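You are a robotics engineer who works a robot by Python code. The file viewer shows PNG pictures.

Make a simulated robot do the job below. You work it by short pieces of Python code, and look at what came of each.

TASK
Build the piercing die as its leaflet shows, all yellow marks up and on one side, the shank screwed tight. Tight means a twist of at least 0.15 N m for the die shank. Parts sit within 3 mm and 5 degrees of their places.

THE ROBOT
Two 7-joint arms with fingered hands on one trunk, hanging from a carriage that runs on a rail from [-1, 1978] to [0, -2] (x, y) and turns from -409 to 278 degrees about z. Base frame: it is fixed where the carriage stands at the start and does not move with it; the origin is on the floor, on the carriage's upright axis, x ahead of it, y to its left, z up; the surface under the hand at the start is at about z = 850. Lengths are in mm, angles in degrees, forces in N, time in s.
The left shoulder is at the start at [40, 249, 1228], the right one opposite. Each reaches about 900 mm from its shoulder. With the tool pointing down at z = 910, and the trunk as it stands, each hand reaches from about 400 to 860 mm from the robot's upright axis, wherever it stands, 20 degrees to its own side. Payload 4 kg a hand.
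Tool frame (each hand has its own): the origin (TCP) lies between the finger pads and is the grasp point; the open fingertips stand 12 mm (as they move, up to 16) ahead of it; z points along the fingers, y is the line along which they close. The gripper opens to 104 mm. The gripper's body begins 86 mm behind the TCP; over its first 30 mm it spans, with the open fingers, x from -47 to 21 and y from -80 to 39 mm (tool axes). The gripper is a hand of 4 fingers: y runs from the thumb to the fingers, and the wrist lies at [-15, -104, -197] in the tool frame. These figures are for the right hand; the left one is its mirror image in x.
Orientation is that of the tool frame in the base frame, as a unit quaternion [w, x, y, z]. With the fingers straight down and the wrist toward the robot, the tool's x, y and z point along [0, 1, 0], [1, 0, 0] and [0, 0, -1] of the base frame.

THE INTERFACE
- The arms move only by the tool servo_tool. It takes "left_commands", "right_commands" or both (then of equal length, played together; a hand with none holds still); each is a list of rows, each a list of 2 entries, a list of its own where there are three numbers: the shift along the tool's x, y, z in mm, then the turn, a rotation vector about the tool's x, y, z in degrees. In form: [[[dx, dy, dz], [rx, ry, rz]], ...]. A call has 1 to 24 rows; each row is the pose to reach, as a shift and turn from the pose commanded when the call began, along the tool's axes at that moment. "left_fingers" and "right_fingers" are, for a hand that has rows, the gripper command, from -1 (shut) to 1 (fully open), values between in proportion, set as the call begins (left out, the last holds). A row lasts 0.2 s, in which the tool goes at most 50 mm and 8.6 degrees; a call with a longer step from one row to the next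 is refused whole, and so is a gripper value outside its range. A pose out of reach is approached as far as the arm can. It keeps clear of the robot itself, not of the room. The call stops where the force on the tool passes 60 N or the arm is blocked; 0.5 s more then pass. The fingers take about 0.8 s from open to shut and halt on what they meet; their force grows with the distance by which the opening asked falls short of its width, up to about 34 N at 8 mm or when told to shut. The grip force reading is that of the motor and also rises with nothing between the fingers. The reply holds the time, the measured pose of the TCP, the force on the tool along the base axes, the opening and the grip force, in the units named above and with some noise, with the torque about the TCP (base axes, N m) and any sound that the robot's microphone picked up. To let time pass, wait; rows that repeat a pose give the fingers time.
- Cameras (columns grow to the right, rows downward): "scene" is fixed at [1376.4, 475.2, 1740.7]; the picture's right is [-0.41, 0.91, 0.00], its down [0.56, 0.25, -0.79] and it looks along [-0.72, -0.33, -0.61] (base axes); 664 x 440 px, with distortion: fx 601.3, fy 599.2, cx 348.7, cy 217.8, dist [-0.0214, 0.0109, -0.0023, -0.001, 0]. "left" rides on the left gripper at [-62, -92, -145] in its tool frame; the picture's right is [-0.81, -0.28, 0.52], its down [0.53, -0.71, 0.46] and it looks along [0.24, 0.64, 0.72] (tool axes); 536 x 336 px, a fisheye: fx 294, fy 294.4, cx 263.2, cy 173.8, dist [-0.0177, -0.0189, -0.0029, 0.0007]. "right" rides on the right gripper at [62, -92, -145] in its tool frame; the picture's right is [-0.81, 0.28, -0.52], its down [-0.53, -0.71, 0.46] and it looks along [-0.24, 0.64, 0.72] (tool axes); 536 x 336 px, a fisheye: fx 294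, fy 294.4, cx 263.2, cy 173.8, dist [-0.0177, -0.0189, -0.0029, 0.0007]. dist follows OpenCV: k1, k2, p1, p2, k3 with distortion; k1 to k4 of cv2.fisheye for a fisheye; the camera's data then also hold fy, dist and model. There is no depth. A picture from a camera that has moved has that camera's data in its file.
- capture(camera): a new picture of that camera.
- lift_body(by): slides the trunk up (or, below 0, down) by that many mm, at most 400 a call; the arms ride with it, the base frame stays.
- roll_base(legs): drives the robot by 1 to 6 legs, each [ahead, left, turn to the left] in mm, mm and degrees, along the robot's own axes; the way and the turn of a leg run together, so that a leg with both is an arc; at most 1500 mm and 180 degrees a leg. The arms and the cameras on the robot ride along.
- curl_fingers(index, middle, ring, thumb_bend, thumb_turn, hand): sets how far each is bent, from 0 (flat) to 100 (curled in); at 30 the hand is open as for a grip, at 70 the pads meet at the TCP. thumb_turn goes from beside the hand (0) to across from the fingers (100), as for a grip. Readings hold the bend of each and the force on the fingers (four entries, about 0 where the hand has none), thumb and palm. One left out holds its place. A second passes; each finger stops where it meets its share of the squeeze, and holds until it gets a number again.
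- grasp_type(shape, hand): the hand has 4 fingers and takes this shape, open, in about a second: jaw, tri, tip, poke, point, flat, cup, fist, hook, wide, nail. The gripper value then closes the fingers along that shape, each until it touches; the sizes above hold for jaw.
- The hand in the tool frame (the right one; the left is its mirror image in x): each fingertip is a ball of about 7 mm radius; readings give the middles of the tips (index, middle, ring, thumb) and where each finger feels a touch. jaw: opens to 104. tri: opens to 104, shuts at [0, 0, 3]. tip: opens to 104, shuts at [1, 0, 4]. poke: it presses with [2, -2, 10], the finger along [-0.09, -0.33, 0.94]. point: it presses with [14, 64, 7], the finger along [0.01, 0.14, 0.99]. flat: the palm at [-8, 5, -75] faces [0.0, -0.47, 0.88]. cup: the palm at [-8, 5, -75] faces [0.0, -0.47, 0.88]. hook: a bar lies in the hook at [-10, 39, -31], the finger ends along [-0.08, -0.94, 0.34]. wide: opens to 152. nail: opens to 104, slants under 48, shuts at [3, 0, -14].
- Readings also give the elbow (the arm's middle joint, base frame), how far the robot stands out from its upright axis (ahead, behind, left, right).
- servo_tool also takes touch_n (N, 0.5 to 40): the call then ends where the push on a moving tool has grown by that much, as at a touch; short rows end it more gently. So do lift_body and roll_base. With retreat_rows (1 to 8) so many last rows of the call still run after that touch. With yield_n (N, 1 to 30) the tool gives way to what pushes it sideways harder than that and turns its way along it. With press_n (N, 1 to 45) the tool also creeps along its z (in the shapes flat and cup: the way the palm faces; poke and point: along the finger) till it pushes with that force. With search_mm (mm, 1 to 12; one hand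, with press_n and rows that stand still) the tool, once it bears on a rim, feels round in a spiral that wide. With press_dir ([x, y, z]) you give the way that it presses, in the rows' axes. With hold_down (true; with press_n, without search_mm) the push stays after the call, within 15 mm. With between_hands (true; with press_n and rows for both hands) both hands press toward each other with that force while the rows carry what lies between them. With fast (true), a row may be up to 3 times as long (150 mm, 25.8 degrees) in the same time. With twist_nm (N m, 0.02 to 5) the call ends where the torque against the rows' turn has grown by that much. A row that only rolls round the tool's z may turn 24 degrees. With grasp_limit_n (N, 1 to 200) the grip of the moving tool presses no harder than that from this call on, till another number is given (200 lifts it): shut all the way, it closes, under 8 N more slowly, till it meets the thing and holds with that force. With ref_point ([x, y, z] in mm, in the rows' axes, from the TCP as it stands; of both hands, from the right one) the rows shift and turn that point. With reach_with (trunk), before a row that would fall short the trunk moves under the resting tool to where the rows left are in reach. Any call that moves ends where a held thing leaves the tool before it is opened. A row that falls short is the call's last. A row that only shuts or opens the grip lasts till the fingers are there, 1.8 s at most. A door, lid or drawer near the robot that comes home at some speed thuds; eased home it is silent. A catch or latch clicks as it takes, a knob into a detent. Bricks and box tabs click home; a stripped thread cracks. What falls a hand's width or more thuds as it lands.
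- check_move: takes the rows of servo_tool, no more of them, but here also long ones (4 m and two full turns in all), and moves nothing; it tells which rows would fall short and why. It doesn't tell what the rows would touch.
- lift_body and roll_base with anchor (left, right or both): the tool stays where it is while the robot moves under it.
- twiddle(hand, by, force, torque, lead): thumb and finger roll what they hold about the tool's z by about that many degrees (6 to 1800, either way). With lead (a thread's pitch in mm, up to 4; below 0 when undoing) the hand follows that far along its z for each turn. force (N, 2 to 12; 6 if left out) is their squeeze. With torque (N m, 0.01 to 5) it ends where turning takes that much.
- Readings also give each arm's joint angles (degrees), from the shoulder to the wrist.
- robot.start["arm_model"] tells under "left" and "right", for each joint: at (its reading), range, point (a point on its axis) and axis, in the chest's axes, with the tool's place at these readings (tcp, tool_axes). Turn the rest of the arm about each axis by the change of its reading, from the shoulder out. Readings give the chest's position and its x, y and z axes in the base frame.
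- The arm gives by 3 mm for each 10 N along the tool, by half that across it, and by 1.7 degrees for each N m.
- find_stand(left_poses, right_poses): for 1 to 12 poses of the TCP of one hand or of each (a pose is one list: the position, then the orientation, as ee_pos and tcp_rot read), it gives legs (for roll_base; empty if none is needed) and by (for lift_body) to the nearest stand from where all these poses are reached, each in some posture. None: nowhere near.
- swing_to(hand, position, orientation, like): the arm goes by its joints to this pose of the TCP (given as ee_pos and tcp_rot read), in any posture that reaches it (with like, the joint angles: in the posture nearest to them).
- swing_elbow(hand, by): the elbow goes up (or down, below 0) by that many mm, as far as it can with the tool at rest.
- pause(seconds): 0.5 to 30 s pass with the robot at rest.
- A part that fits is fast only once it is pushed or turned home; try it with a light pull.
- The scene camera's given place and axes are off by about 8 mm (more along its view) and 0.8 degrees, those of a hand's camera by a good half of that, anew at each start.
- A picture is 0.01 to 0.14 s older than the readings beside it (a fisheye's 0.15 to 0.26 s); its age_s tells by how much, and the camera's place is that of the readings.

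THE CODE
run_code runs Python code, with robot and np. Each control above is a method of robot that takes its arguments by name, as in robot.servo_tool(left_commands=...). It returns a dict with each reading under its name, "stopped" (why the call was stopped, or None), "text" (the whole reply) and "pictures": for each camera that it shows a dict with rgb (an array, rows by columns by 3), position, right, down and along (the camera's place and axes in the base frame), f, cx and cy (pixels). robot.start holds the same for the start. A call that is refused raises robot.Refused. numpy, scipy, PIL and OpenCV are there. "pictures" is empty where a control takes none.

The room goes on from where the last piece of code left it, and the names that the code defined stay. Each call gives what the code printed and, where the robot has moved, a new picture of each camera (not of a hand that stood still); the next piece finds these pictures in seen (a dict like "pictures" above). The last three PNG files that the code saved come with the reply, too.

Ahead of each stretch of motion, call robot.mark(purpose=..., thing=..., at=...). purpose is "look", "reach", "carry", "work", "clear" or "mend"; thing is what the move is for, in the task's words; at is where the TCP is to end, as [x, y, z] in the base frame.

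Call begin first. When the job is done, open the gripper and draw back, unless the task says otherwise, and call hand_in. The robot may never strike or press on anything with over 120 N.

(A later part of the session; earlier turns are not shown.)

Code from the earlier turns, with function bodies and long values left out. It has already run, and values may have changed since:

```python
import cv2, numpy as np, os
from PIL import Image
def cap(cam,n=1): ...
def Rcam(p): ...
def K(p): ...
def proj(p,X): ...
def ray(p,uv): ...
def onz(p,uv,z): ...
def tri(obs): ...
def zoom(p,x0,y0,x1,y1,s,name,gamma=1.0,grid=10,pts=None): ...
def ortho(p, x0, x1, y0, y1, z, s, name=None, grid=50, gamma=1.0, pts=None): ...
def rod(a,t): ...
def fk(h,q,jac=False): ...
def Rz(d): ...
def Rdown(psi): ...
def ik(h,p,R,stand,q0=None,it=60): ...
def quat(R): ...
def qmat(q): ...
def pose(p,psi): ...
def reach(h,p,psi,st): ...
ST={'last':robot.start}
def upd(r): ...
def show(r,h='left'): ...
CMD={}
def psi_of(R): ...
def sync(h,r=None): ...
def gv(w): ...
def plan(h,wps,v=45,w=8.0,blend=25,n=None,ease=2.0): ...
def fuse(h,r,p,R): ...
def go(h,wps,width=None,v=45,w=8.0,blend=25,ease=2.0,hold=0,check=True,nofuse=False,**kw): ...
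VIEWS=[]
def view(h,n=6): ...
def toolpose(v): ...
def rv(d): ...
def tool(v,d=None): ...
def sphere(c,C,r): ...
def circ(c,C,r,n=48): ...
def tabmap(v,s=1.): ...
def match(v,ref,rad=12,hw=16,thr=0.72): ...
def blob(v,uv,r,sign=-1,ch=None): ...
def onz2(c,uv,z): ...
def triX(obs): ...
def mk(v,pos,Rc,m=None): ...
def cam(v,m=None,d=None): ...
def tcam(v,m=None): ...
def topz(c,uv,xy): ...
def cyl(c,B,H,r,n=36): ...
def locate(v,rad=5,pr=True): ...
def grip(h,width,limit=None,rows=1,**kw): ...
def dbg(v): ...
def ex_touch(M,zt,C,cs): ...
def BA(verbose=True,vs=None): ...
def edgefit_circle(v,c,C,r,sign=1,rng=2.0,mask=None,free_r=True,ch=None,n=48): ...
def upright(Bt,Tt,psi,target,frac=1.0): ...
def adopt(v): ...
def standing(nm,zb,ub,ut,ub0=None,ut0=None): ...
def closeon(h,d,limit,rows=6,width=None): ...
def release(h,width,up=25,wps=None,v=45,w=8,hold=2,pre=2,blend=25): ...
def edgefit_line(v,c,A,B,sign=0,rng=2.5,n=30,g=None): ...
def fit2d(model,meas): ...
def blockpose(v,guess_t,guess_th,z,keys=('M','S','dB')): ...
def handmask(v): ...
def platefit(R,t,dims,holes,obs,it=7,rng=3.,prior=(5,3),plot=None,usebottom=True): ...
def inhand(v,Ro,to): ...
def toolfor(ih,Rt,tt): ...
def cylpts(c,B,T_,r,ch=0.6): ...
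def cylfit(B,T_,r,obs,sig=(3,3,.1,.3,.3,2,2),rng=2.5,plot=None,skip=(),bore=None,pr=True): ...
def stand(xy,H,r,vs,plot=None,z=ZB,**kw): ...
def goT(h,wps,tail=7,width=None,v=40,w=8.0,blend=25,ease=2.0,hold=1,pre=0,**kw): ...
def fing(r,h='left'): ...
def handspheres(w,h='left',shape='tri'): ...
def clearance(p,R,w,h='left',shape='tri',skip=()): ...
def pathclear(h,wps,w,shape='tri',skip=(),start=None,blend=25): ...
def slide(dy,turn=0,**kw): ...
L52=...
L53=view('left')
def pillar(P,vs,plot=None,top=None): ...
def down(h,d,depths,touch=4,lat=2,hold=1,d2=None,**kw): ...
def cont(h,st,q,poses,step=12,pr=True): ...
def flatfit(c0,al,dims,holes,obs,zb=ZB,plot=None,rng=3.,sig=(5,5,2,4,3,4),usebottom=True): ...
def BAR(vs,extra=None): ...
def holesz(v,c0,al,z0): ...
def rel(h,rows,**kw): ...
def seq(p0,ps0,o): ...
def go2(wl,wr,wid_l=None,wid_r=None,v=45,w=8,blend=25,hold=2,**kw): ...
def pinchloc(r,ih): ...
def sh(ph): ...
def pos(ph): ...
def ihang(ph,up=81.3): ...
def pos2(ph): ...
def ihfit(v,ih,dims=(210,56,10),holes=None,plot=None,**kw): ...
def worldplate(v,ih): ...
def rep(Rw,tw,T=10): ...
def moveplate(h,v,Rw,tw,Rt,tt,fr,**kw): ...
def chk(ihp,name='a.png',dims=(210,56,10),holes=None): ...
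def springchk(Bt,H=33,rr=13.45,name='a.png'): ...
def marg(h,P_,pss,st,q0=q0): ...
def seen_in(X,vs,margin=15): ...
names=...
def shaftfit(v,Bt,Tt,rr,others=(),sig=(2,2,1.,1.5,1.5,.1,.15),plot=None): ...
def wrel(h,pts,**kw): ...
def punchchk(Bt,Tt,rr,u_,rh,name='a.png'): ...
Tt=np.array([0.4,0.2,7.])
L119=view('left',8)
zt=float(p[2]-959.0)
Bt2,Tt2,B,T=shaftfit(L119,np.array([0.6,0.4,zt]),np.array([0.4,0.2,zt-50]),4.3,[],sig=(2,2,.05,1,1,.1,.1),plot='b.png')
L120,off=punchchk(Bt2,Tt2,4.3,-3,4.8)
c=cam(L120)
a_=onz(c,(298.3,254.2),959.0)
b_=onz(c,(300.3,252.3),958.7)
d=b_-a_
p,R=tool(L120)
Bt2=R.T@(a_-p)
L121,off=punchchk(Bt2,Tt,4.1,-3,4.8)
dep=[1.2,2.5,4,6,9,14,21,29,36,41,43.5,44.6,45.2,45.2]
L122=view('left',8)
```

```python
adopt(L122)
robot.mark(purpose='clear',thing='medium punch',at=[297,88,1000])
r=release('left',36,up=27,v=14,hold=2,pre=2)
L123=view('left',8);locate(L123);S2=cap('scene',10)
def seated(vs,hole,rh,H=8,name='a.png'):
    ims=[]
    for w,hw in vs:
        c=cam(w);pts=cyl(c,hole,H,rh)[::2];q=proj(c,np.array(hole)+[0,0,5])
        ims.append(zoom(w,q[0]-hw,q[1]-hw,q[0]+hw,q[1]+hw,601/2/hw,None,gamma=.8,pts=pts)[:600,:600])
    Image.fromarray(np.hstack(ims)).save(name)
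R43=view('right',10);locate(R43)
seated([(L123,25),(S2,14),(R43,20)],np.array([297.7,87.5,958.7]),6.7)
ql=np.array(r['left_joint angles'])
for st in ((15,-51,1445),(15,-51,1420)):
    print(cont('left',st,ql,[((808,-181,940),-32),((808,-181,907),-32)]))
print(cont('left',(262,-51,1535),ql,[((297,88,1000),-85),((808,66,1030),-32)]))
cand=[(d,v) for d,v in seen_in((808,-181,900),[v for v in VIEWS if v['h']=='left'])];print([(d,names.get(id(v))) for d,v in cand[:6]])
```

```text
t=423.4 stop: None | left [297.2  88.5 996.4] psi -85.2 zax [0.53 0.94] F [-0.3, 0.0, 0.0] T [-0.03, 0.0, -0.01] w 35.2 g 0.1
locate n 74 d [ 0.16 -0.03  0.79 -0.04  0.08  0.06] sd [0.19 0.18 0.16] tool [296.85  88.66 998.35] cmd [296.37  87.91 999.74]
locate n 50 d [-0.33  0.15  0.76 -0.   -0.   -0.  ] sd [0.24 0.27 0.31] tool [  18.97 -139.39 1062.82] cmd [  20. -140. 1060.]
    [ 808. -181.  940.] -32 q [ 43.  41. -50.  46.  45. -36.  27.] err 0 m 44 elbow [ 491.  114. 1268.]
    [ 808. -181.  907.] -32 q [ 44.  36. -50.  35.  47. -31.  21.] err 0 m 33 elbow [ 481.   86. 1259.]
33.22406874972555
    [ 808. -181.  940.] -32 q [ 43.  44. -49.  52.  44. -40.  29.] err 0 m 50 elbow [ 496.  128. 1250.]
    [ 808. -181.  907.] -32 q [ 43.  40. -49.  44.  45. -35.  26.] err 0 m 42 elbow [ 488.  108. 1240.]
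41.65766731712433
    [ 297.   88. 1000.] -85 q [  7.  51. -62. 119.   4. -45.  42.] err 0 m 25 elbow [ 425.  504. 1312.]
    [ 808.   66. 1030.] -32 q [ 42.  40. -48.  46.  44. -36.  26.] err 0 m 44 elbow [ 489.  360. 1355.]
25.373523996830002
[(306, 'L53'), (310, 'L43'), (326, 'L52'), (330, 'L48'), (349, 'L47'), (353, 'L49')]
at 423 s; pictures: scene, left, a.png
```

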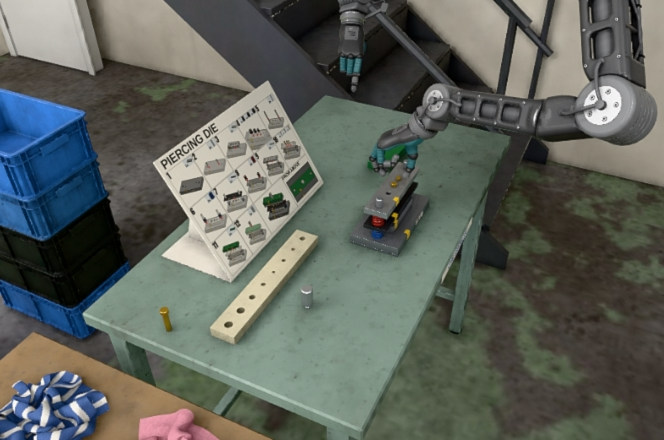

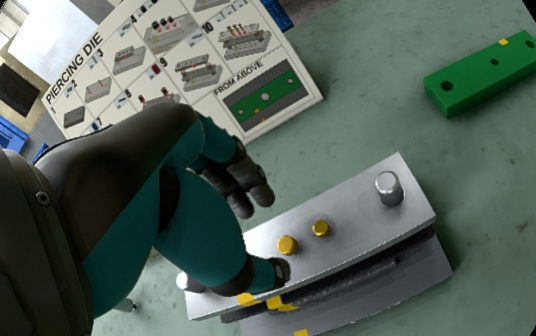

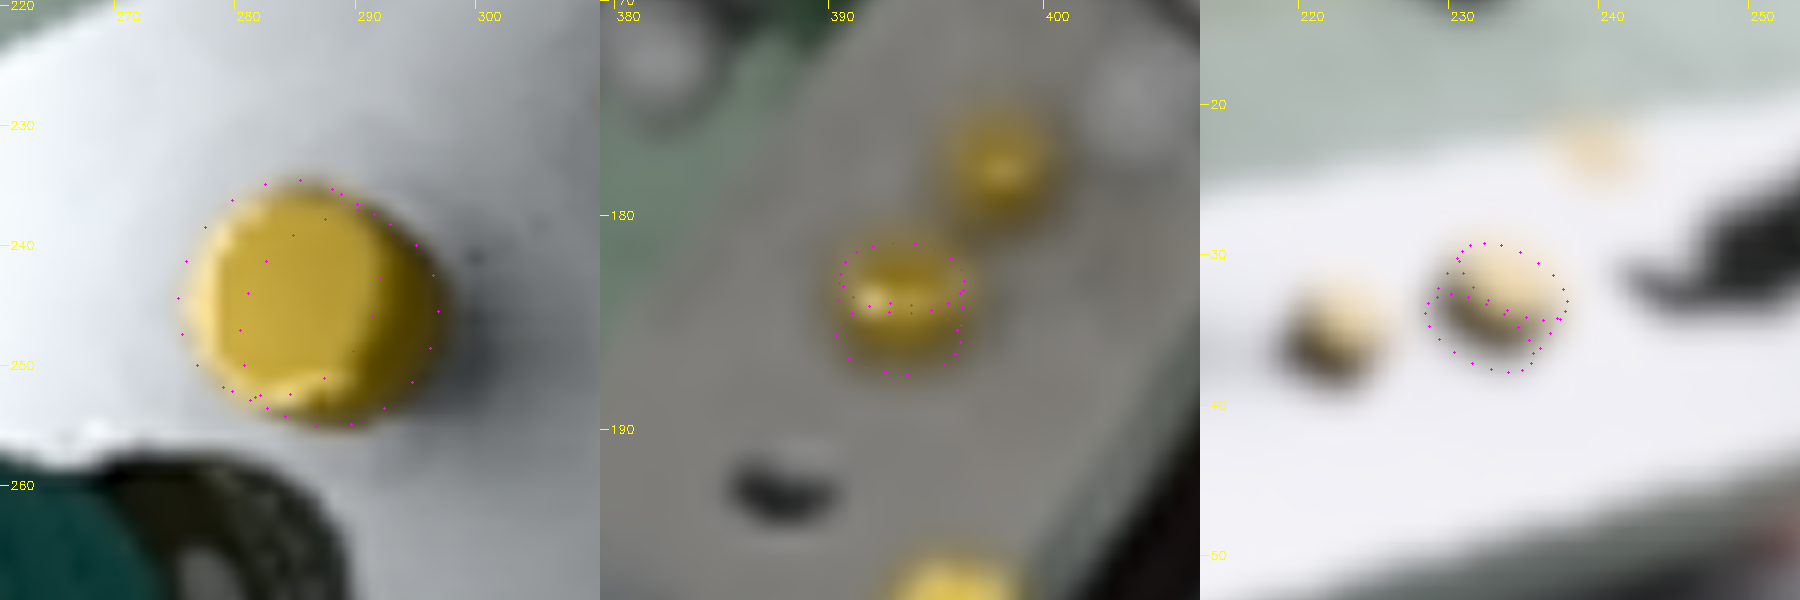

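```python
adopt(L123);FILLED=[-31,-3]
hL=cylfit([808,-181,901],[808,-181,909],8.3,[(v,cam(v)) for d,v in cand[:4]]+[(S2,cam(S2))],sig=(3,3,1,.2,.2,.5,1),plot='a.png')
hc=(hL[0]+hL[1])/2
robot.mark(purpose='reach',thing='large punch',at=[808,-181,908])
r=go('left',[((380,82,1022),-76),((hc[0]-1,hc[1]+247,1028),-32)],v=46,blend=40,nofuse=True,width=40)
r=slide(-247)
r=upd(robot.lift_body(by=-90));sync('left');sync('right');show(r,'left');print(r['chest position'],r['right_ee_pos'])
L124=view('left',8);locate(L124)
```

```text
cyl n [44, 6, 45, 28, 49] B [ 807.75 -181.05  896.46] T [ 807.74 -180.11  909.38] r 7.76 len 12.95 sd [0.17 0.2  0.34 0.16 0.19 0.4  0.07]
t=426.8 stop: None | left [ 803.6   65.  1027.8] psi -32.3 zax [-0.06  0.1 ] F [0.0, 0.5, 0.1] T [-0.03, 0.01, 0.0] w 38.2 g 0.1
t 428.9 None [-2.3, 20.7, -50.5] [-0.2, 20.8, 1534.0] [804.7, -178.5, 1026.2] [19.4, -384.1, 1060.6]
t=430.5 stop: None | left [ 805.5 -179.5  937.1] psi -32.4 zax [-0.06  0.1 ] F [0.6, -0.1, -0.5] T [-0.01, 0.0, -0.02] w 38.2 g 0.1
[0.7, 19.3, 1441.7] [21.3, -384.2, 973.6]
locate n 55 d [-0.22  0.44 -0.14  0.01 -0.    0.01] sd [0.16 0.16 0.26] tool [ 805.6  -178.98  937.51] cmd [ 805.5 -179.5  937.1]
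at 431 s; pictures: scene, right, left, a.png
```

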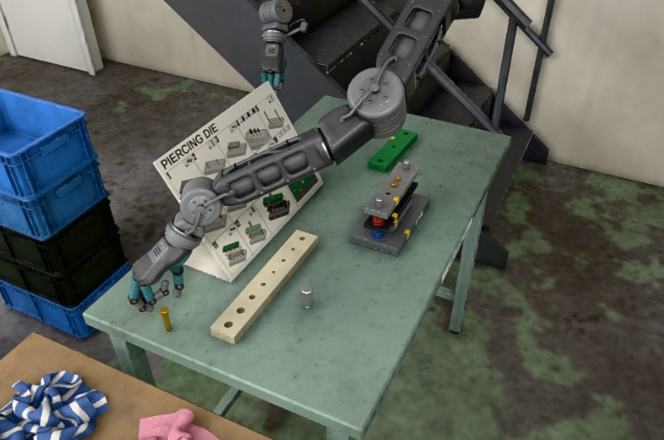

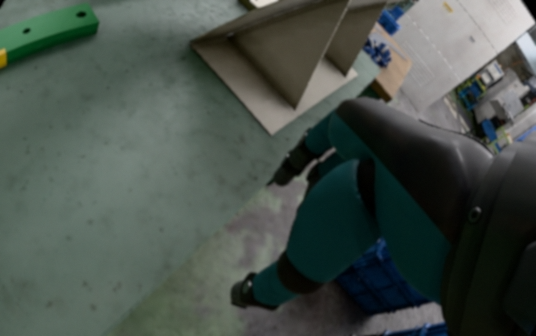

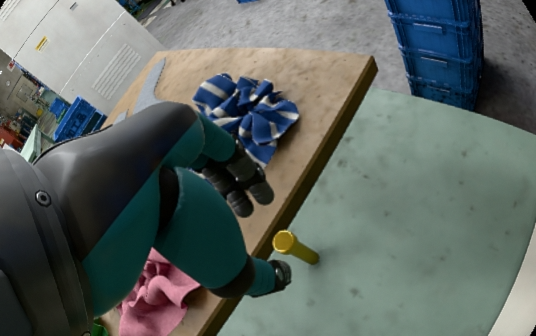

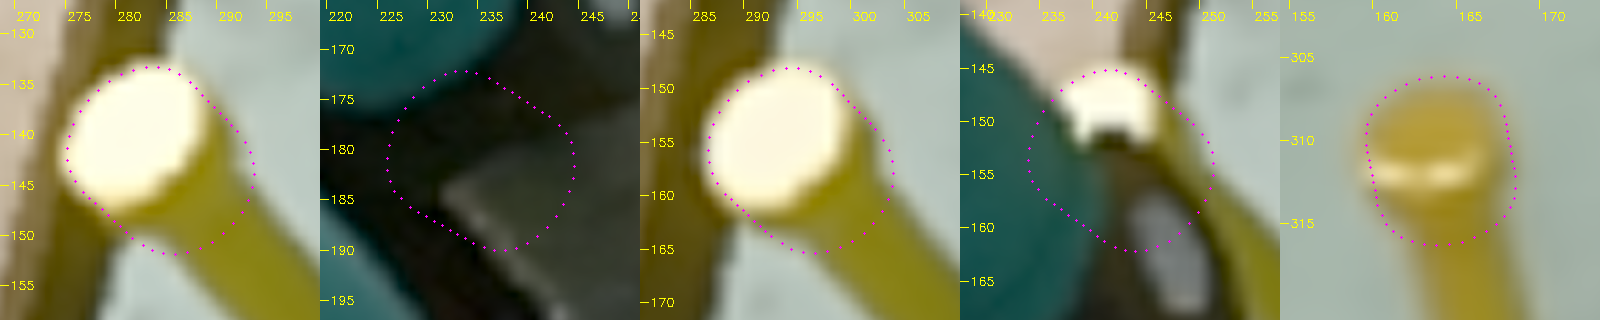

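```python
sL=cylfit([807.7,-180.5,850.5],[807.7,-180.5,901],5.8,[(L124,cam(L124)),(L53,cam(L53)),(L52,cam(L52))],sig=(3,3,.1,.2,.2,.1,.5),skip=(1,))
hL=cylfit(np.r_[sL[1][:2],901],np.r_[sL[1][:2],909],8,[(L124,cam(L124))],sig=(2,2,.1,.1,.1,.3,.5),skip=(0,),plot='b.png')
hc=(hL[1]+sL[1])/2
adopt(L124)
Rg=Rdown(-32);pg=np.r_[hc[:2],908.6]-Rg@[0,0.5,0]
r=go('left',[(pg+[0,0,10],Rg),(pg,Rg)],width=29,v=8,blend=5,hold=2,nofuse=True);fing(r)
L125=view('left',8);locate(L125)
hL=cylfit(hL[0],hL[1],hL[2],[(L125,cam(L125))],sig=(2,2,.1,.1,.1,.3,.2),skip=(0,),rng=3,plot='a.png')
p,R=tool(L125);print(R.T@(hL[0]-p),R.T@(hL[1]-p),R.T@(sL[0]-p))
```

```text
cyl n [34, 34, 34] B [ 807.79 -180.75  850.47] T [ 807.85 -180.76  900.97] r 5.99 len 50.50 sd [0.11 0.08 0.1  0.18 0.15 0.1  0.05]
cyl n [34] B [ 809.18 -180.86  901.  ] T [ 809.19 -180.78  909.01] r 6.90 len 8.01 sd [0.27 0.12 0.1  0.1  0.14 0.3  0.07]
t=432.9 stop: None | left [ 807.7 -180.4  907. ] psi -32.4 zax [-0.01  0.26] F [-0.8, 0.4, -0.4] T [-0.04, 0.01, 0.03] w 28.2 g 0.1
  tips [[-8.3, 20.2, 4.1], [8.9, 22.2, 3.6], [24.8, -7.1, -55.9], [-0.1, -22.2, 3.2]] touch None ff [0.1, 0.0, 0.1, 0.0, 0.0, 0.1]
locate n 44 d [ 0.63 -1.26  0.99 -0.02 -0.01  0.  ] sd [0.15 0.15 0.27] tool [ 808.34 -181.56  908.83] cmd [ 808.09 -180.51  908.6 ]
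cyl n [34] B [ 809.47 -181.17  901.  ] T [ 809.44 -180.69  909.03] r 7.83 len 8.04 sd [0.31 0.16 0.1  0.12 0.25 0.3  0.06]
[0.92 0.76 7.83] [ 1.32  0.47 -0.2 ] [ 0.29 -0.82 58.37]
at 433 s; pictures: scene, left, b.png, a.png
```

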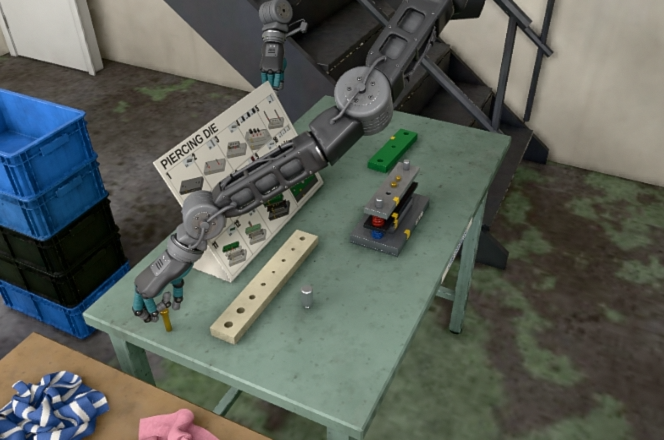

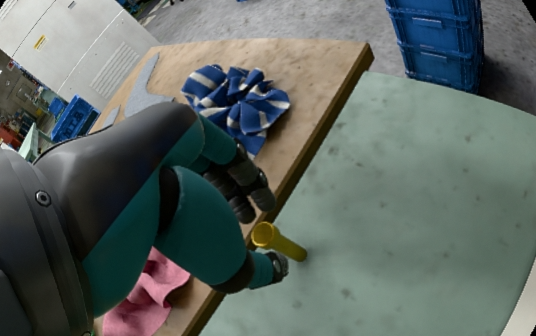

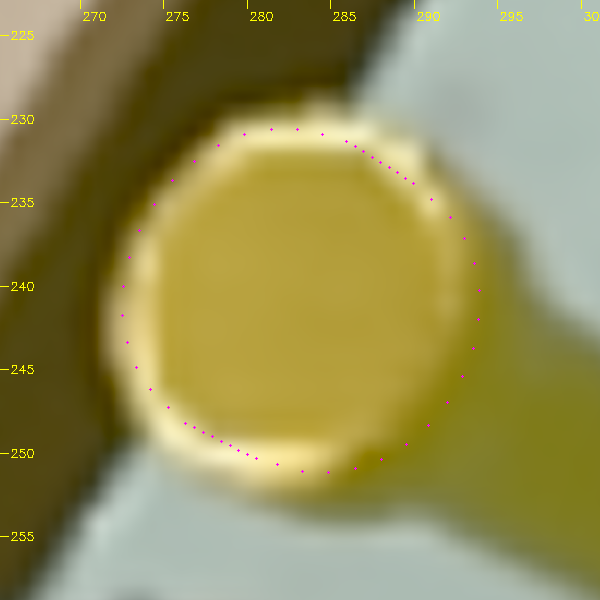

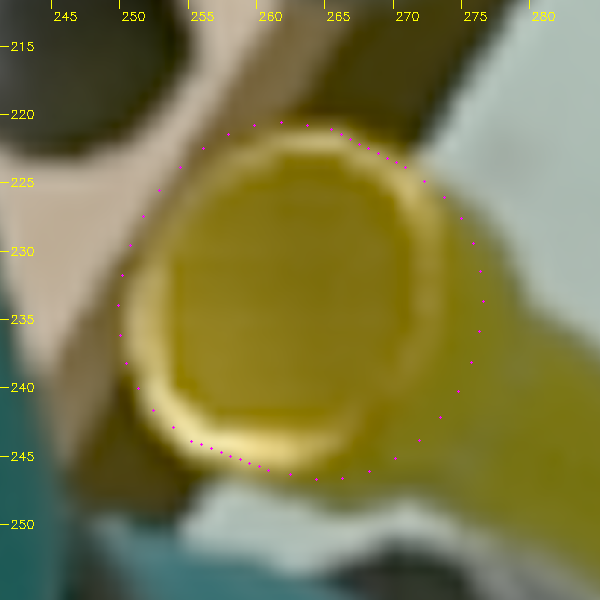

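```python
adopt(L125)
r=closeon('left',(0.2,-0.4,0.2),8,rows=6)
ok=(not r['stopped']) and r['left_grasp_force']>5 and all(r['left_touch'][i] for i in (0,1,3))
if ok:
    robot.mark(purpose='carry',thing='large punch',at=[330,88,966])
    r=rel('left',[((0,0,-z),(0,0,0)) for z in (2,6,12,18,22,23,23,23)])
    L126=view('left',8);locate(L126);S2=cap('scene',10)
    Bt,Tt,_,_=shaftfit(L126,np.array([0.2,-0.3,58.1]),np.array([0,0.3,7.8]),5.95,[S2],plot='a.png',sig=(2,2,.3,1.5,1.5,.1,.1))
```

```text
t=435.4 stop: None | left [ 808.8 -179.4  907.1] psi -32.4 zax [-0.06  0.1 ] F [-0.2, 0.2, 0.3] T [0.02, -0.03, 0.01] w 9.8 g 8.1
  tips [[-7.7, 13.1, 3.8], [9.0, 12.5, 3.6], [24.8, -5.7, -65.8], [0.2, -12.1, 3.2]] ff [3.7, 4.8, 0.0, 0.1, 7.4, 0.0] touch [[-5.9, 8.9, 4.7], [6.3, 7.5, 4.1], None, [-1.4, -5.7, 2.7]]
t=437.1 stop: None | left [ 807.1 -180.   930.2] psi -32.4 zax [-0.06  0.1 ] F [-0.2, -0.1, -0.3] T [0.0, 0.0, 0.03] w 9.8 g 7.5
  tips [[-7.7, 13.1, 3.8], [9.0, 12.5, 3.6], [25.7, -4.4, -65.5], [0.2, -12.1, 3.2]] touch [[-6.4, 8.6, 3.9], [6.5, 8.0, 4.1], None, [-1.4, -5.7, 3.3]] ff [3.7, 4.8, 0.1, 0.0, 7.5, 0.0]
locate n 54 d [-0.94  0.22  0.42  0.    0.    0.  ] sd [0.15 0.15 0.24] tool [ 806.63 -181.07  931.11] cmd [ 808.11 -181.22  931.63]
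cyl n [26, 34] B [ 806.81 -181.14  874.63] T [ 807.42 -182.48  924.92] r 5.94 len 50.30 sd [0.16 0.1  0.28 0.57 0.27 0.1  0.07]
  in tool: tip [-0.    0.23 56.47] neck [-0.78  1.43  6.19]
at 437 s; pictures: scene, left, a.png
```

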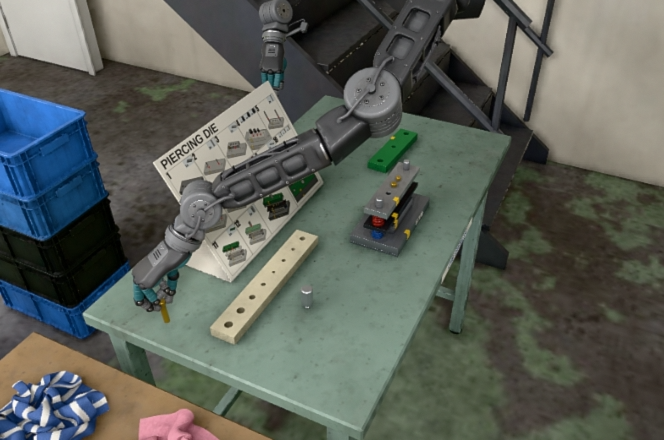

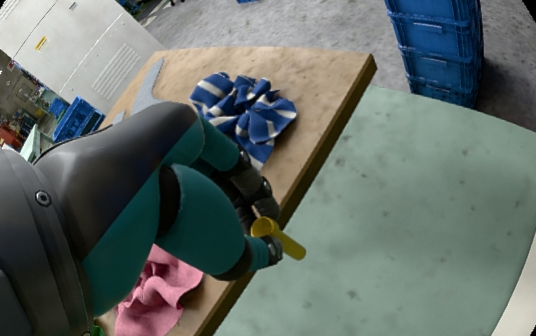

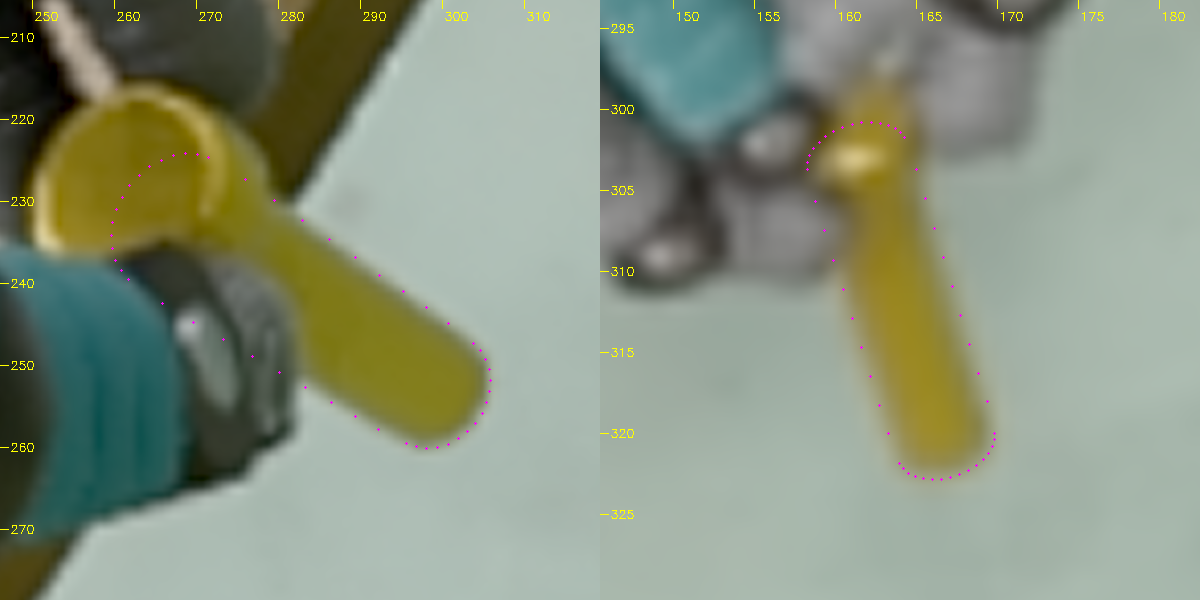

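```python
r=ST['last'];ql=np.array(r['left_joint angles']);qr=np.array(r['right_joint angles']);print(qr)
a=55
def trial(st,pr=False):
    wr=cont('right',st,qr,[((19,-140,1060),20),((-2,-27,900),-94),((-2,-27,864),-94),((-2,-27,866),90),((-2-a,-27,864),90),((-2-a,-27,1008),90),((300-a,88,1008),90),((300-a,88,972),90)],step=20,pr=pr)
    wl=cont('left',st,ql,[((330,88,1020),-85),((-2+a,-27,900),-90),((-2+a,-27,864),-90),((-2+a,-27,1008),-90),((300+a,88,1008),-90),((300+a,88,972),-90),((634,36,895),-55)],step=20,pr=pr)
    return round(wl),round(wr)
for st in ((262,-51,1535),(262,-65,1535),(262,-38,1535),(200,-51,1535),(320,-51,1535),(262,-51,1580)):
    print(st,trial(st))
trial((262,-51,1535),True)
```

```text
[  6.6  74.3 -49.1 120.3  77.3 -32.8 -41. ]
(262, -51, 1535) (24, 8)
(262, -65, 1535) (17, 0)
(262, -38, 1535) (20, 17)
(200, -51, 1535) (18, -33)
(320, -51, 1535) (18, 18)
(262, -51, 1580) (21, 26)
    [  19. -140. 1060.] 20 q [  7.  73. -50. 119.  78. -34. -42.] err 0 m 25 elbow [-382. -143. 1422.]
    [ -2. -27. 900.] -94 q [-30.  20. -37. 104. -44. -71. 100.] err 0 m 36 elbow [-324.  121. 1253.]
    [ -2. -27. 864.] -94 q [-27.  18. -38.  96. -45. -67. 104.] err 0 m 39 elbow [-309.  116. 1244.]
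    [ -2. -27. 866.] 90 q [  52.   37. -123.   83.  -68.   38.   64.] err 0 m 24 elbow [-176. -196. 1354.]
    [-57. -27. 864.] 90 q [  40.   48. -108.   87.  -81.   43.   64.] err 0 m 39 elbow [-247. -177. 1344.]
    [ -57.  -27. 1008.] 90 q [ 34.  66. -88. 116. -94.  59.  80.] err 0 m 28 elbow [-331. -174. 1403.]
    [ 245.   88. 1008.] 90 q [ 44.  13. -87.  83. -97.  66. 101.] err 0 m 36 elbow [ -60. -128. 1303.]
    [245.  88. 972.] 90 q [ 42.  11. -89.  76. -96.  64.  96.] err 0 m 34 elbow [ -55. -114. 1295.]
    [ 330.   88. 1020.] -85 q [  9.  55. -60. 120.  11. -43.  39.] err 0 m 24 elbow [ 443.  509. 1333.]
    [ 53. -27. 900.] -90 q [  4.   6. -72.  80. -20. -47.  44.] err 0 m 29 elbow [ 240.  364. 1211.]
    [ 53. -27. 864.] -90 q [  5.   3. -72.  71. -23. -41.  48.] err 0 m 26 elbow [ 231.  352. 1211.]
    [  53.  -27. 1008.] -90 q [  5.   9. -72. 101. -14. -64.  38.] err 0 m 32 elbow [ 261.  373. 1212.]
    [ 355.   88. 1008.] -90 q [  9.  56. -58. 116.  20. -37.  27.] err 0 m 28 elbow [ 446.  511. 1337.]
    [355.  88. 972.] -90 q [  8.  53. -59. 109.  18. -34.  26.] err 0 m 35 elbow [ 435.  504. 1322.]
    [634.  36. 895.] -55 q [ 28.  35. -54.  54.  38. -22.  22.] err 0 m 52 elbow [ 440.  378. 1296.]
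at 437 s; pictures: none, as the robot has not moved
```

```python
def jpath(h,st,q,poses,step=8):
    last=None;Q=[];E=[]
    for p_,psi in poses:
        p_=np.array(p_,float)
        seq=[(p_,psi)] if last is None else [(last[0]+(p_-last[0])*f,last[1]+(psi-last[1])*f) for f in np.linspace(0,1,2+int(max(abs(psi-last[1])/step,np.linalg.norm(p_-last[0])/40)))[1:]]
        for a_,b_ in seq:
            q,e,m,P=ik(h,a_,Rdown(b_),st,q,it=25);Q.append(q);E.append(m if e<2 else -e)
        last=(p_,psi)
    Q=np.array(Q);return 'minq6 %.0f'%np.abs(Q[:,5]).min(),'maxstep %.0f'%np.abs(np.diff(Q,axis=0)).max(),'marg %.0f'%min(E),np.round(Q[-1])
for st in ((262,-51,1535),(300,-45,1535)):
  for end in ((-2,-27),(60,-40),(80,-70),(70,0),(70,60),(100,-30)):
    print(st,end,jpath('right',st,qr,[((19,-140,1060),20),((-2,-27,864),-94),((end[0],end[1],864),90),((end[0]-55,end[1],864),90),((end[0]-55,end[1],1008),90),((245,88,1008),90)]))
```

```text
(262, -51, 1535) (-2, -27) ('minq6 2', 'maxstep 22', 'marg 11', array([ 44.,  13., -88.,  83., -97.,  66., 101.]))
(262, -51, 1535) (60, -40) ('minq6 2', 'maxstep 24', 'marg 8', array([ 45.,  13., -88.,  83., -96.,  66., 101.]))
(262, -51, 1535) (80, -70) ('minq6 0', 'maxstep 22', 'marg 11', array([ 45.,  13., -89.,  83., -96.,  65., 101.]))
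(262, -51, 1535) (70, 0) ('minq6 2', 'maxstep 26', 'marg 2', array([ 44.,  13., -88.,  83., -96.,  66., 101.]))
(262, -51, 1535) (70, 60) ('minq6 1', 'maxstep 30', 'marg -38', array([ 44.,  13., -87.,  83., -97.,  66., 101.]))
(262, -51, 1535) (100, -30) ('minq6 1', 'maxstep 25', 'marg 5', array([ 45.,  13., -89.,  83., -96.,  65., 101.]))
(300, -45, 1535) (-2, -27) ('minq6 2', 'maxstep 27', 'marg 24', array([ 43.,  22., -84.,  86., -95.,  65.,  99.]))
(300, -45, 1535) (60, -40) ('minq6 1', 'maxstep 27', 'marg 22', array([ 44.,  22., -85.,  86., -95.,  65.,  99.]))
(300, -45, 1535) (80, -70) ('minq6 1', 'maxstep 27', 'marg 24', array([ 45.,  22., -85.,  86., -94.,  65.,  99.]))
(300, -45, 1535) (70, 0) ('minq6 1', 'maxstep 27', 'marg 14', array([ 44.,  22., -84.,  86., -95.,  65.,  99.]))
(300, -45, 1535) (70, 60) ('minq6 2', 'maxstep 27', 'marg 3', array([ 43.,  22., -84.,  86., -95.,  66.,  99.]))
(300, -45, 1535) (100, -30) ('minq6 1', 'maxstep 27', 'marg 16', array([ 44.,  22., -85.,  86., -94.,  65.,  99.]))
at 437 s; pictures: none, as the robot has not moved
```

```python
import inspect
s=cap('scene',4);Image.fromarray(np.clip(s['rgb'],0,255).astype(np.uint8)).resize((1328,880),Image.LANCZOS).save('a.png')
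print(ST['last']['text'])
```

```text
time: 437.1
left_ee_pos: [807.1, -180.0, 930.2]
left_tcp_rot: [-0.001, 0.876, 0.482, 0.0]
left_wrist_force: [-0.2, -0.1, -0.3]
left_mean force: [0.22, 0.01, -0.39]
left_torque: [0.0, 0.0, 0.03]
left_gripper_width: 9.8
left_grasp_force: 7.5
left_shape: tri
left_bend: [65.0, 67.0, 100.0, 67.0, 100.0]
left_finger forces: [3.7, 4.8, 0.1, 0.0, 7.5, 0.0]
left_fingertips: [[-7.7, 13.1, 3.8], [9.0, 12.5, 3.6], [25.7, -4.4, -65.5], [0.2, -12.1, 3.2]]
left_touch: [[-6.4, 8.6, 3.9], [6.5, 8.0, 4.1], -, [-1.4, -5.7, 3.3]]
left_joint angles: [43.6, 38.4, -49.1, 42.8, 44.4, -35.1, 25.1]
left_elbow: [487.6, 109.0, 1260.0]
right_ee_pos: [21.1, -383.9, 973.3]
right_tcp_rot: [0.003, 0.574, 0.819, -0.002]
right_wrist_force: [0.1, 0.7, -0.6]
right_mean force: [0.13, 0.35, -0.09]
right_torque: [0.04, -0.04, 0.0]
right_gripper_width: 78.5
right_grasp_force: 0.0
right_shape: tip
right_bend: [41.0, 93.0, 95.0, 39.0, 99.0]
right_finger forces: [0.1, 0.0, 0.0, 0.0, 0.0, 0.0]
right_fingertips: [[0.2, 45.1, 4.0], [-9.7, -4.0, -47.1], [-25.2, -6.8, -55.2], [0.2, -46.0, 2.7]]
right_joint angles: [6.6, 74.3, -49.1, 120.3, 77.3, -32.8, -41.0]
right_elbow: [-383.5, -390.0, 1335.8]
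left joints allow a turn about the tool's z of: [10.0, -50.0]
trunk travel left (down, up): [-565.0, 198.0]
robot x, y, heading: [2.5, 18.4, -50.4]
stands out: [715.0, 94.0, 548.0, 631.0]
chest position: [0.6, 19.4, 1441.6]
chest axes: [[0.6351, -0.7725, 0.0], [0.7725, 0.6351, 0.0], [0.0001, 0.0, 1.0]]
at 437 s; pictures: a.png
```

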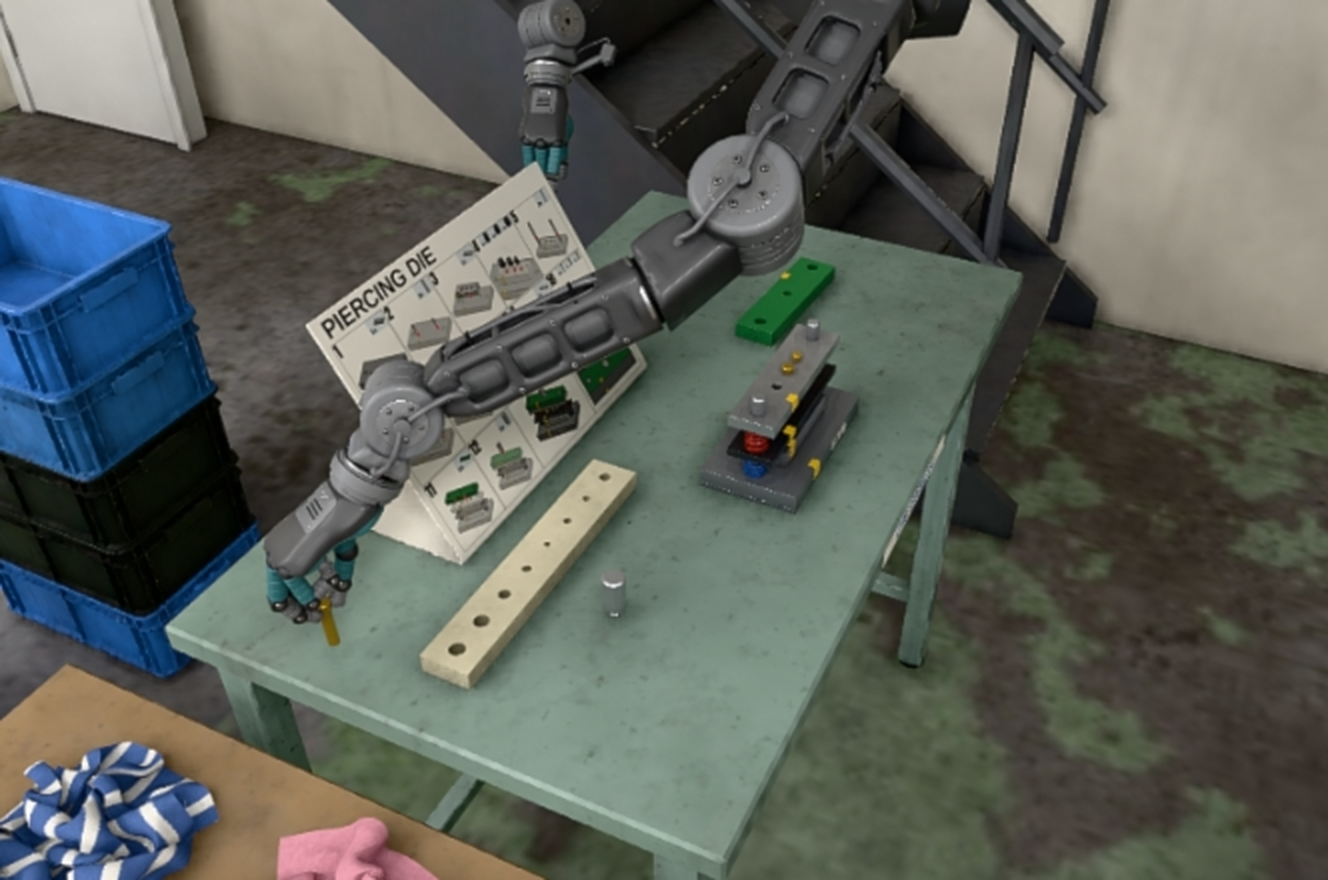

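```python
import time
# earlier weights
qL0=np.array(ST['last']['left_joint angles']);qR0=np.array(ST['last']['right_joint angles'])
qLn=np.array([30,40,-40,90,50,-60,20.]);qRn=np.array([20,60,-40,110,60,-40,-30.])
def track(h,c,ths,uu,dpsi,dz,q):
    Q=[];M=[];E=[]
    for i,th in enumerate(ths):
        p=np.r_[c+Rz(th)[:2,:2]@[uu,0],-dz]
        q,e,m,P=ik(h,p,Rdown(th+dpsi),(0,0,0),q,it=50 if i==0 else 18);Q.append(q);M.append(m if e<2 else -e);E.append(P)
    Q=np.array(Q);return min(M),np.abs(Q[:,5]).min(),np.abs(np.diff(Q,axis=0)).max(),Q,np.array(E)
t0=time.time();res=[]
for dz in (480,540,600):
  for beta in (-40,-20,0,20,40):
    c=310*np.array([np.cos(np.radians(beta)),np.sin(np.radians(beta))]);th2=beta-14.4;ths=np.linspace(th2-79,th2,8)
    for cfg,(uL,dL,uR,dR) in dict(oppA=(-55,-90,55,90),oppB=(55,-90,-55,90),same=(-88,90,88,90)).items():
        a=track('left',c,ths,uL,dL,dz,qLn);b=track('right',c,ths,uR,dR,dz,qRn)
        print(dz,beta,cfg,'L m%.0f q6 %.0f st %.0f'%a[:3],'| R m%.0f q6 %.0f st %.0f'%b[:3])
print(time.time()-t0)
```

```text
480 -40 oppA L m-386 q6 115 st 6 | R m5 q6 29 st 16
480 -40 oppB L m-505 q6 115 st 7 | R m5 q6 45 st 9
480 -40 same L m8 q6 68 st 11 | R m4 q6 24 st 22
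480 -20 oppA L m-429 q6 115 st 5 | R m11 q6 41 st 16
480 -20 oppB L m-534 q6 115 st 7 | R m12 q6 49 st 11
480 -20 same L m8 q6 72 st 10 | R m9 q6 38 st 18
480 0 oppA L m25 q6 52 st 14 | R m20 q6 53 st 13
480 0 oppB L m25 q6 55 st 12 | R m22 q6 55 st 12
480 0 same L m7 q6 75 st 9 | R m17 q6 51 st 14
480 20 oppA L m15 q6 42 st 17 | R m30 q6 57 st 13
480 20 oppB L m30 q6 45 st 13 | R m21 q6 58 st 13
480 20 same L m7 q6 79 st 12 | R m27 q6 56 st 13
480 40 oppA L m7 q6 26 st 26 | R m20 q6 57 st 13
480 40 oppB L m18 q6 26 st 21 | R m15 q6 61 st 13
480 40 same L m4 q6 86 st 15 | R m16 q6 56 st 14
540 -40 oppA L m-381 q6 115 st 7 | R m16 q6 26 st 15
540 -40 oppB L m-493 q6 115 st 7 | R m16 q6 40 st 8
540 -40 same L m9 q6 58 st 11 | R m15 q6 21 st 19
540 -20 oppA L m-416 q6 115 st 6 | R m21 q6 33 st 16
540 -20 oppB L m-520 q6 115 st 7 | R m23 q6 40 st 11
540 -20 same L m10 q6 62 st 10 | R m20 q6 30 st 18
540 0 oppA L m27 q6 49 st 14 | R m30 q6 42 st 15
540 0 oppB L m25 q6 53 st 11 | R m27 q6 44 st 13
540 0 same L m10 q6 66 st 8 | R m27 q6 41 st 16
540 20 oppA L m26 q6 39 st 17 | R m35 q6 47 st 15
540 20 oppB L m33 q6 42 st 13 | R m21 q6 48 st 14
540 20 same L m10 q6 71 st 10 | R m35 q6 47 st 15
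540 40 oppA L m18 q6 25 st 23 | R m18 q6 49 st 15
540 40 oppB L m28 q6 25 st 20 | R m15 q6 52 st 15
540 40 same L m10 q6 79 st 12 | R m13 q6 48 st 16
600 -40 oppA L m-388 q6 105 st 10 | R m24 q6 21 st 12
600 -40 oppB L m-495 q6 102 st 9 | R m28 q6 34 st 7
600 -40 same L m8 q6 49 st 12 | R m19 q6 17 st 14
600 -20 oppA L m-418 q6 109 st 7 | R m33 q6 24 st 15
600 -20 oppB L m-522 q6 106 st 10 | R m31 q6 33 st 11
600 -20 same L m10 q6 53 st 10 | R m31 q6 21 st 17
600 0 oppA L m29 q6 46 st 13 | R m39 q6 31 st 17
600 0 oppB L m19 q6 51 st 11 | R m26 q6 34 st 14
600 0 same L m11 q6 58 st 8 | R m39 q6 30 st 19
600 20 oppA L m36 q6 35 st 16 | R m32 q6 36 st 18
600 20 oppB L m35 q6 40 st 12 | R m20 q6 37 st 16
600 20 same L m12 q6 63 st 8 | R m31 q6 36 st 19
600 40 oppA L m30 q6 23 st 21 | R m13 q6 39 st 19
600 40 oppB L m39 q6 23 st 18 | R m13 q6 41 st 17
600 40 same L m12 q6 71 st 10 | R m6 q6 38 st 20
10.433340787887573
at 437 s; pictures: none, as the robot has not moved
```

```python
from itertools import product
def segd(a,b,c,d):
    s=np.linspace(0,1,15);A=a+s[:,None]*(b-a);B=c+s[:,None]*(d-c);return np.linalg.norm(A[:,None]-B[None],axis=2).min()
dz=580
for beta in (0,10,20):
    c=310*np.array([np.cos(np.radians(beta)),np.sin(np.radians(beta))]);th2=beta-14.4;ths=np.linspace(th2-79,th2,8)
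    for cfg,(uL,dL,uR,dR) in dict(oppA=(-55,-90,55,90),oppB=(55,-90,-55,90)).items():
        a=track('left',c,ths,uL,dL,dz,qLn);b=track('right',c,ths,uR,dR,dz,qRn)
        print(beta,cfg,'L m%.0f q6 %.0f st %.0f'%a[:3],'| R m%.0f q6 %.0f st %.0f'%b[:3])
        for i in (0,7):
            print('    qL',np.round(a[3][i]),'elb',np.round(a[4][i][3]),'wr',np.round(a[4][i][5]),'\n    qR',np.round(b[3][i]),'elb',np.round(b[4][i][3]),'wr',np.round(b[4][i][5]),'forearm gap %.0f'%segd(a[4][i][3],a[4][i][5],b[4][i][3],b[4][i][5]))
```

```text
0 oppA L m29 q6 47 st 13 | R m37 q6 35 st 17
    qL [  45.   17.  -91.   74.   83.  -86. -125.] elb [ 267.  312. -226.] wr [ 417.   34. -383.] 
    qR [-16.  17. -46. 106. -33. -62.  61.] elb [ -29. -321. -310.] wr [ 202.  -64. -383.] forearm gap 236
    qL [ 22.  35. -75. 100.  61. -47. -53.] elb [ 152.  409. -261.] wr [ 297.  111. -383.] 
    qR [ 31.  33. -80.  93.  51. -35. -19.] elb [ 193. -401. -243.] wr [ 352. -119. -383.] forearm gap 236
0 oppB L m21 q6 52 st 11 | R m27 q6 38 st 13
    qL [  44.   -2.  -91.   57.   82.  -87. -124.] elb [ 266.  208. -231.] wr [ 410.  -76. -383.] 
    qR [ -7.   4. -56.  93. -38. -69.  68.] elb [  17. -245. -325.] wr [ 208.   46. -383.] forearm gap 152
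    qL [ 31.  23. -72.  81.  73. -52. -64.] elb [ 207.  350. -260.] wr [ 404.   84. -383.] 
    qR [ 21.  35. -82. 105.  27. -38.  -1.] elb [ 147. -408. -263.] wr [ 245.  -91. -383.] forearm gap 236
10 oppA L m31 q6 42 st 15 | R m37 q6 38 st 17
    qL [  41.   28.  -86.   83.   82.  -84. -120.] elb [ 238.  374. -226.] wr [ 404.  106. -383.] 
    qR [-11.  14. -51. 102. -30. -60.  55.] elb [  -3. -302. -319.] wr [ 210.  -28. -383.] forearm gap 236
    qL [ 15.  43. -70. 106.  56. -42. -46.] elb [ 116.  446. -247.] wr [ 273.  161. -383.] 
    qR [ 34.  23. -82.  85.  58. -39. -30.] elb [ 218. -348. -254.] wr [ 367.  -56. -383.] forearm gap 236
10 oppB L m31 q6 47 st 12 | R m24 q6 39 st 14
    qL [  43.   11.  -87.   69.   82.  -84. -117.] elb [ 262.  278. -237.] wr [ 417.   -4. -383.] 
    qR [ -4.   1. -62.  88. -35. -66.  64.] elb [  34. -226. -325.] wr [ 197.   82. -383.] forearm gap 169
    qL [ 26.  34. -68.  90.  71. -47. -58.] elb [ 175.  406. -252.] wr [ 383.  153. -383.] 
    qR [ 27.  28. -87. 100.  36. -39. -11.] elb [ 177. -371. -269.] wr [ 257.  -47. -383.] forearm gap 236
20 oppA L m33 q6 36 st 17 | R m33 q6 40 st 17
    qL [  34.   39.  -79.   91.   80.  -80. -116.] elb [ 195.  429. -223.] wr [ 380.  174. -383.] 
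    qR [ -7.  10. -56.  98. -27. -58.  49.] elb [  20. -282. -324.] wr [ 211.    9. -383.] forearm gap 236
    qL [  6.  50. -64. 111.  51. -36. -38.] elb [  77.  478. -229.] wr [ 241.  206. -383.] 
    qR [ 36.  13. -83.  77.  63. -42. -40.] elb [ 233. -291. -259.] wr [ 371.    9. -383.] forearm gap 236
20 oppB L m34 q6 41 st 13 | R m21 q6 41 st 15
    qL [  39.   22.  -83.   78.   82.  -81. -111.] elb [ 240.  342. -240.] wr [ 411.   69. -383.] 
    qR [ -1.  -2. -67.  83. -33. -63.  59.] elb [  46. -206. -323.] wr [ 180.  115. -383.] forearm gap 184
    qL [ 19.  44. -64.  97.  69. -41. -51.] elb [ 135.  453. -235.] wr [ 351.  217. -383.] 
    qR [ 30.  20. -90.  94.  44. -41. -21.] elb [ 198. -331. -273.] wr [ 262.   -2. -383.] forearm gap 236
at 437 s; pictures: none, as the robot has not moved
```

```python
robot.mark(purpose='carry',thing='large punch',at=[330.7,87.5,1019])
r=upd(robot.lift_body(by=92));sync('left');sync('right');show(r,'left');print(r['chest position'])
r=slide(263)
pg,Rg=upright(Bt,Tt,-85,(330.7,87.5,962.5));print(pg)
print(pathclear('left',[((470,100,1050),-70),((340,88,1050),Rg),(pg+[0,0,7],Rg)],10))
print(jpath('left',(r['robot x, y, heading'][1],r['robot x, y, heading'][2],r['chest position'][2]),np.array(r['left_joint angles']),[(CMD['left']['p'],-32),((470,100,1050),-70),(pg,-85)]))
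```

```text
t=438.8 stop: None | left [ 806.5 -178.5 1022.6] psi -32.4 zax [-0.06  0.1 ] F [-0.3, 0.6, -0.3] T [0.0, 0.02, -0.02] w 8.7 g 7.7
[0.1, 19.4, 1535.3]
t 441.0 None [-0.4, 286.3, -50.5] [-0.7, 284.7, 1536.7] [806.2, 84.2, 1021.8] [18.5, -118.1, 1063.6]
[ 331.43   89.14 1018.95]
{'pilA': 48}
('minq6 35', 'maxstep 15', 'marg 27', array([ 11.,  51., -60., 117.,  13., -45.,  35.]))
at 441 s; pictures: scene, right, left
```

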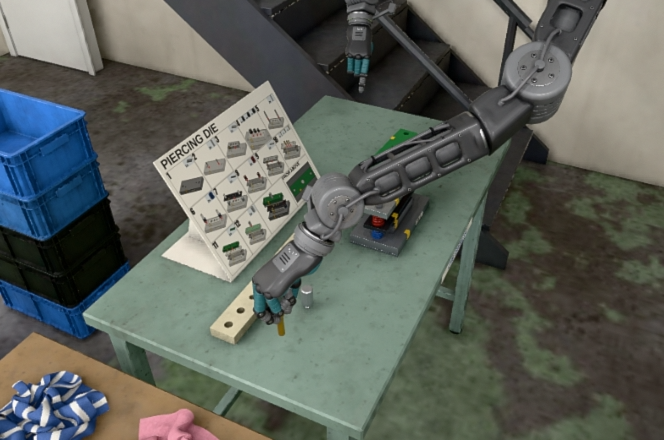

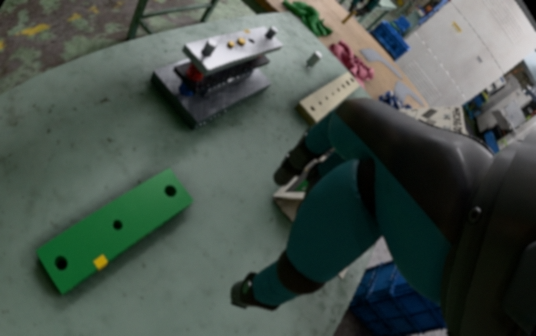

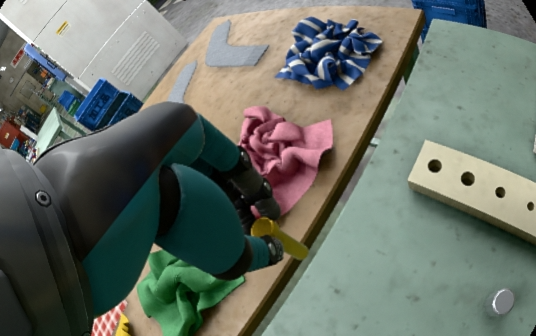

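```python
L127=view('left',8)
B2,T2,_,_=shaftfit(L127,Bt,Tt,5.95,plot='a.png')
R128=view('right',8)
print(ST['last']['left_fingertips'],ST['last']['left_touch'])
```

```text
cyl n [26] B [804.76  82.84 966.05] T [ 805.7    82.95 1016.35] r 6.14 len 50.30 sd [0.56 0.12 0.98 1.53 0.33 0.1  0.12]
  in tool: tip [-1.73 -0.14 56.46] neck [-1.12  0.56  6.17]
[[-8.8, 12.7, 4.1], [9.0, 11.3, 4.8], [25.7, -4.4, -65.5], [0.2, -12.1, 3.2]] [[-6.6, 7.9, 3.8], [6.0, 7.5, 4.0], None, [-1.5, -7.4, 2.5]]
at 441 s; pictures: a.png
```

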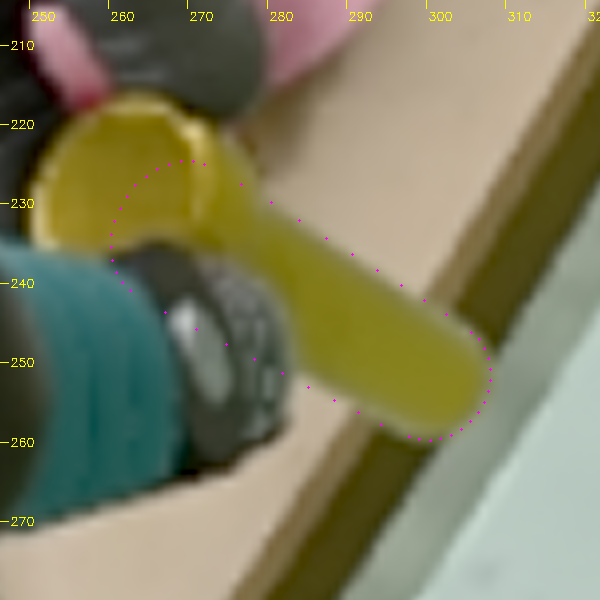

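```python
a=zoom(L126,240,205,320,275,9,None,gamma=.8);b=zoom(L127,240,205,320,275,9,None,gamma=.8)
Image.fromarray(np.hstack([a,b])).save('a.png')
for v in (L126,L127): shaftfit(v,np.array([0.3,0.6,57.3]),np.array([-.3,2.3,7.]),5.95)
```

```text
cyl n [26] B [ 807.2  -181.04  873.82] T [ 808.51 -182.59  924.11] r 5.97 len 50.33 sd [0.53 0.11 0.96 1.49 0.32 0.1  0.1 ]
  in tool: tip [ 0.28  0.51 57.29] neck [-0.29  2.4   7.  ]
cyl n [26] B [805.15  82.94 965.23] T [ 806.6    82.85 1015.54] r 6.16 len 50.33 sd [0.57 0.12 0.98 1.53 0.33 0.1  0.13]
  in tool: tip [-1.44  0.14 57.29] neck [-0.72  1.37  6.98]
at 441 s; pictures: a.png
```

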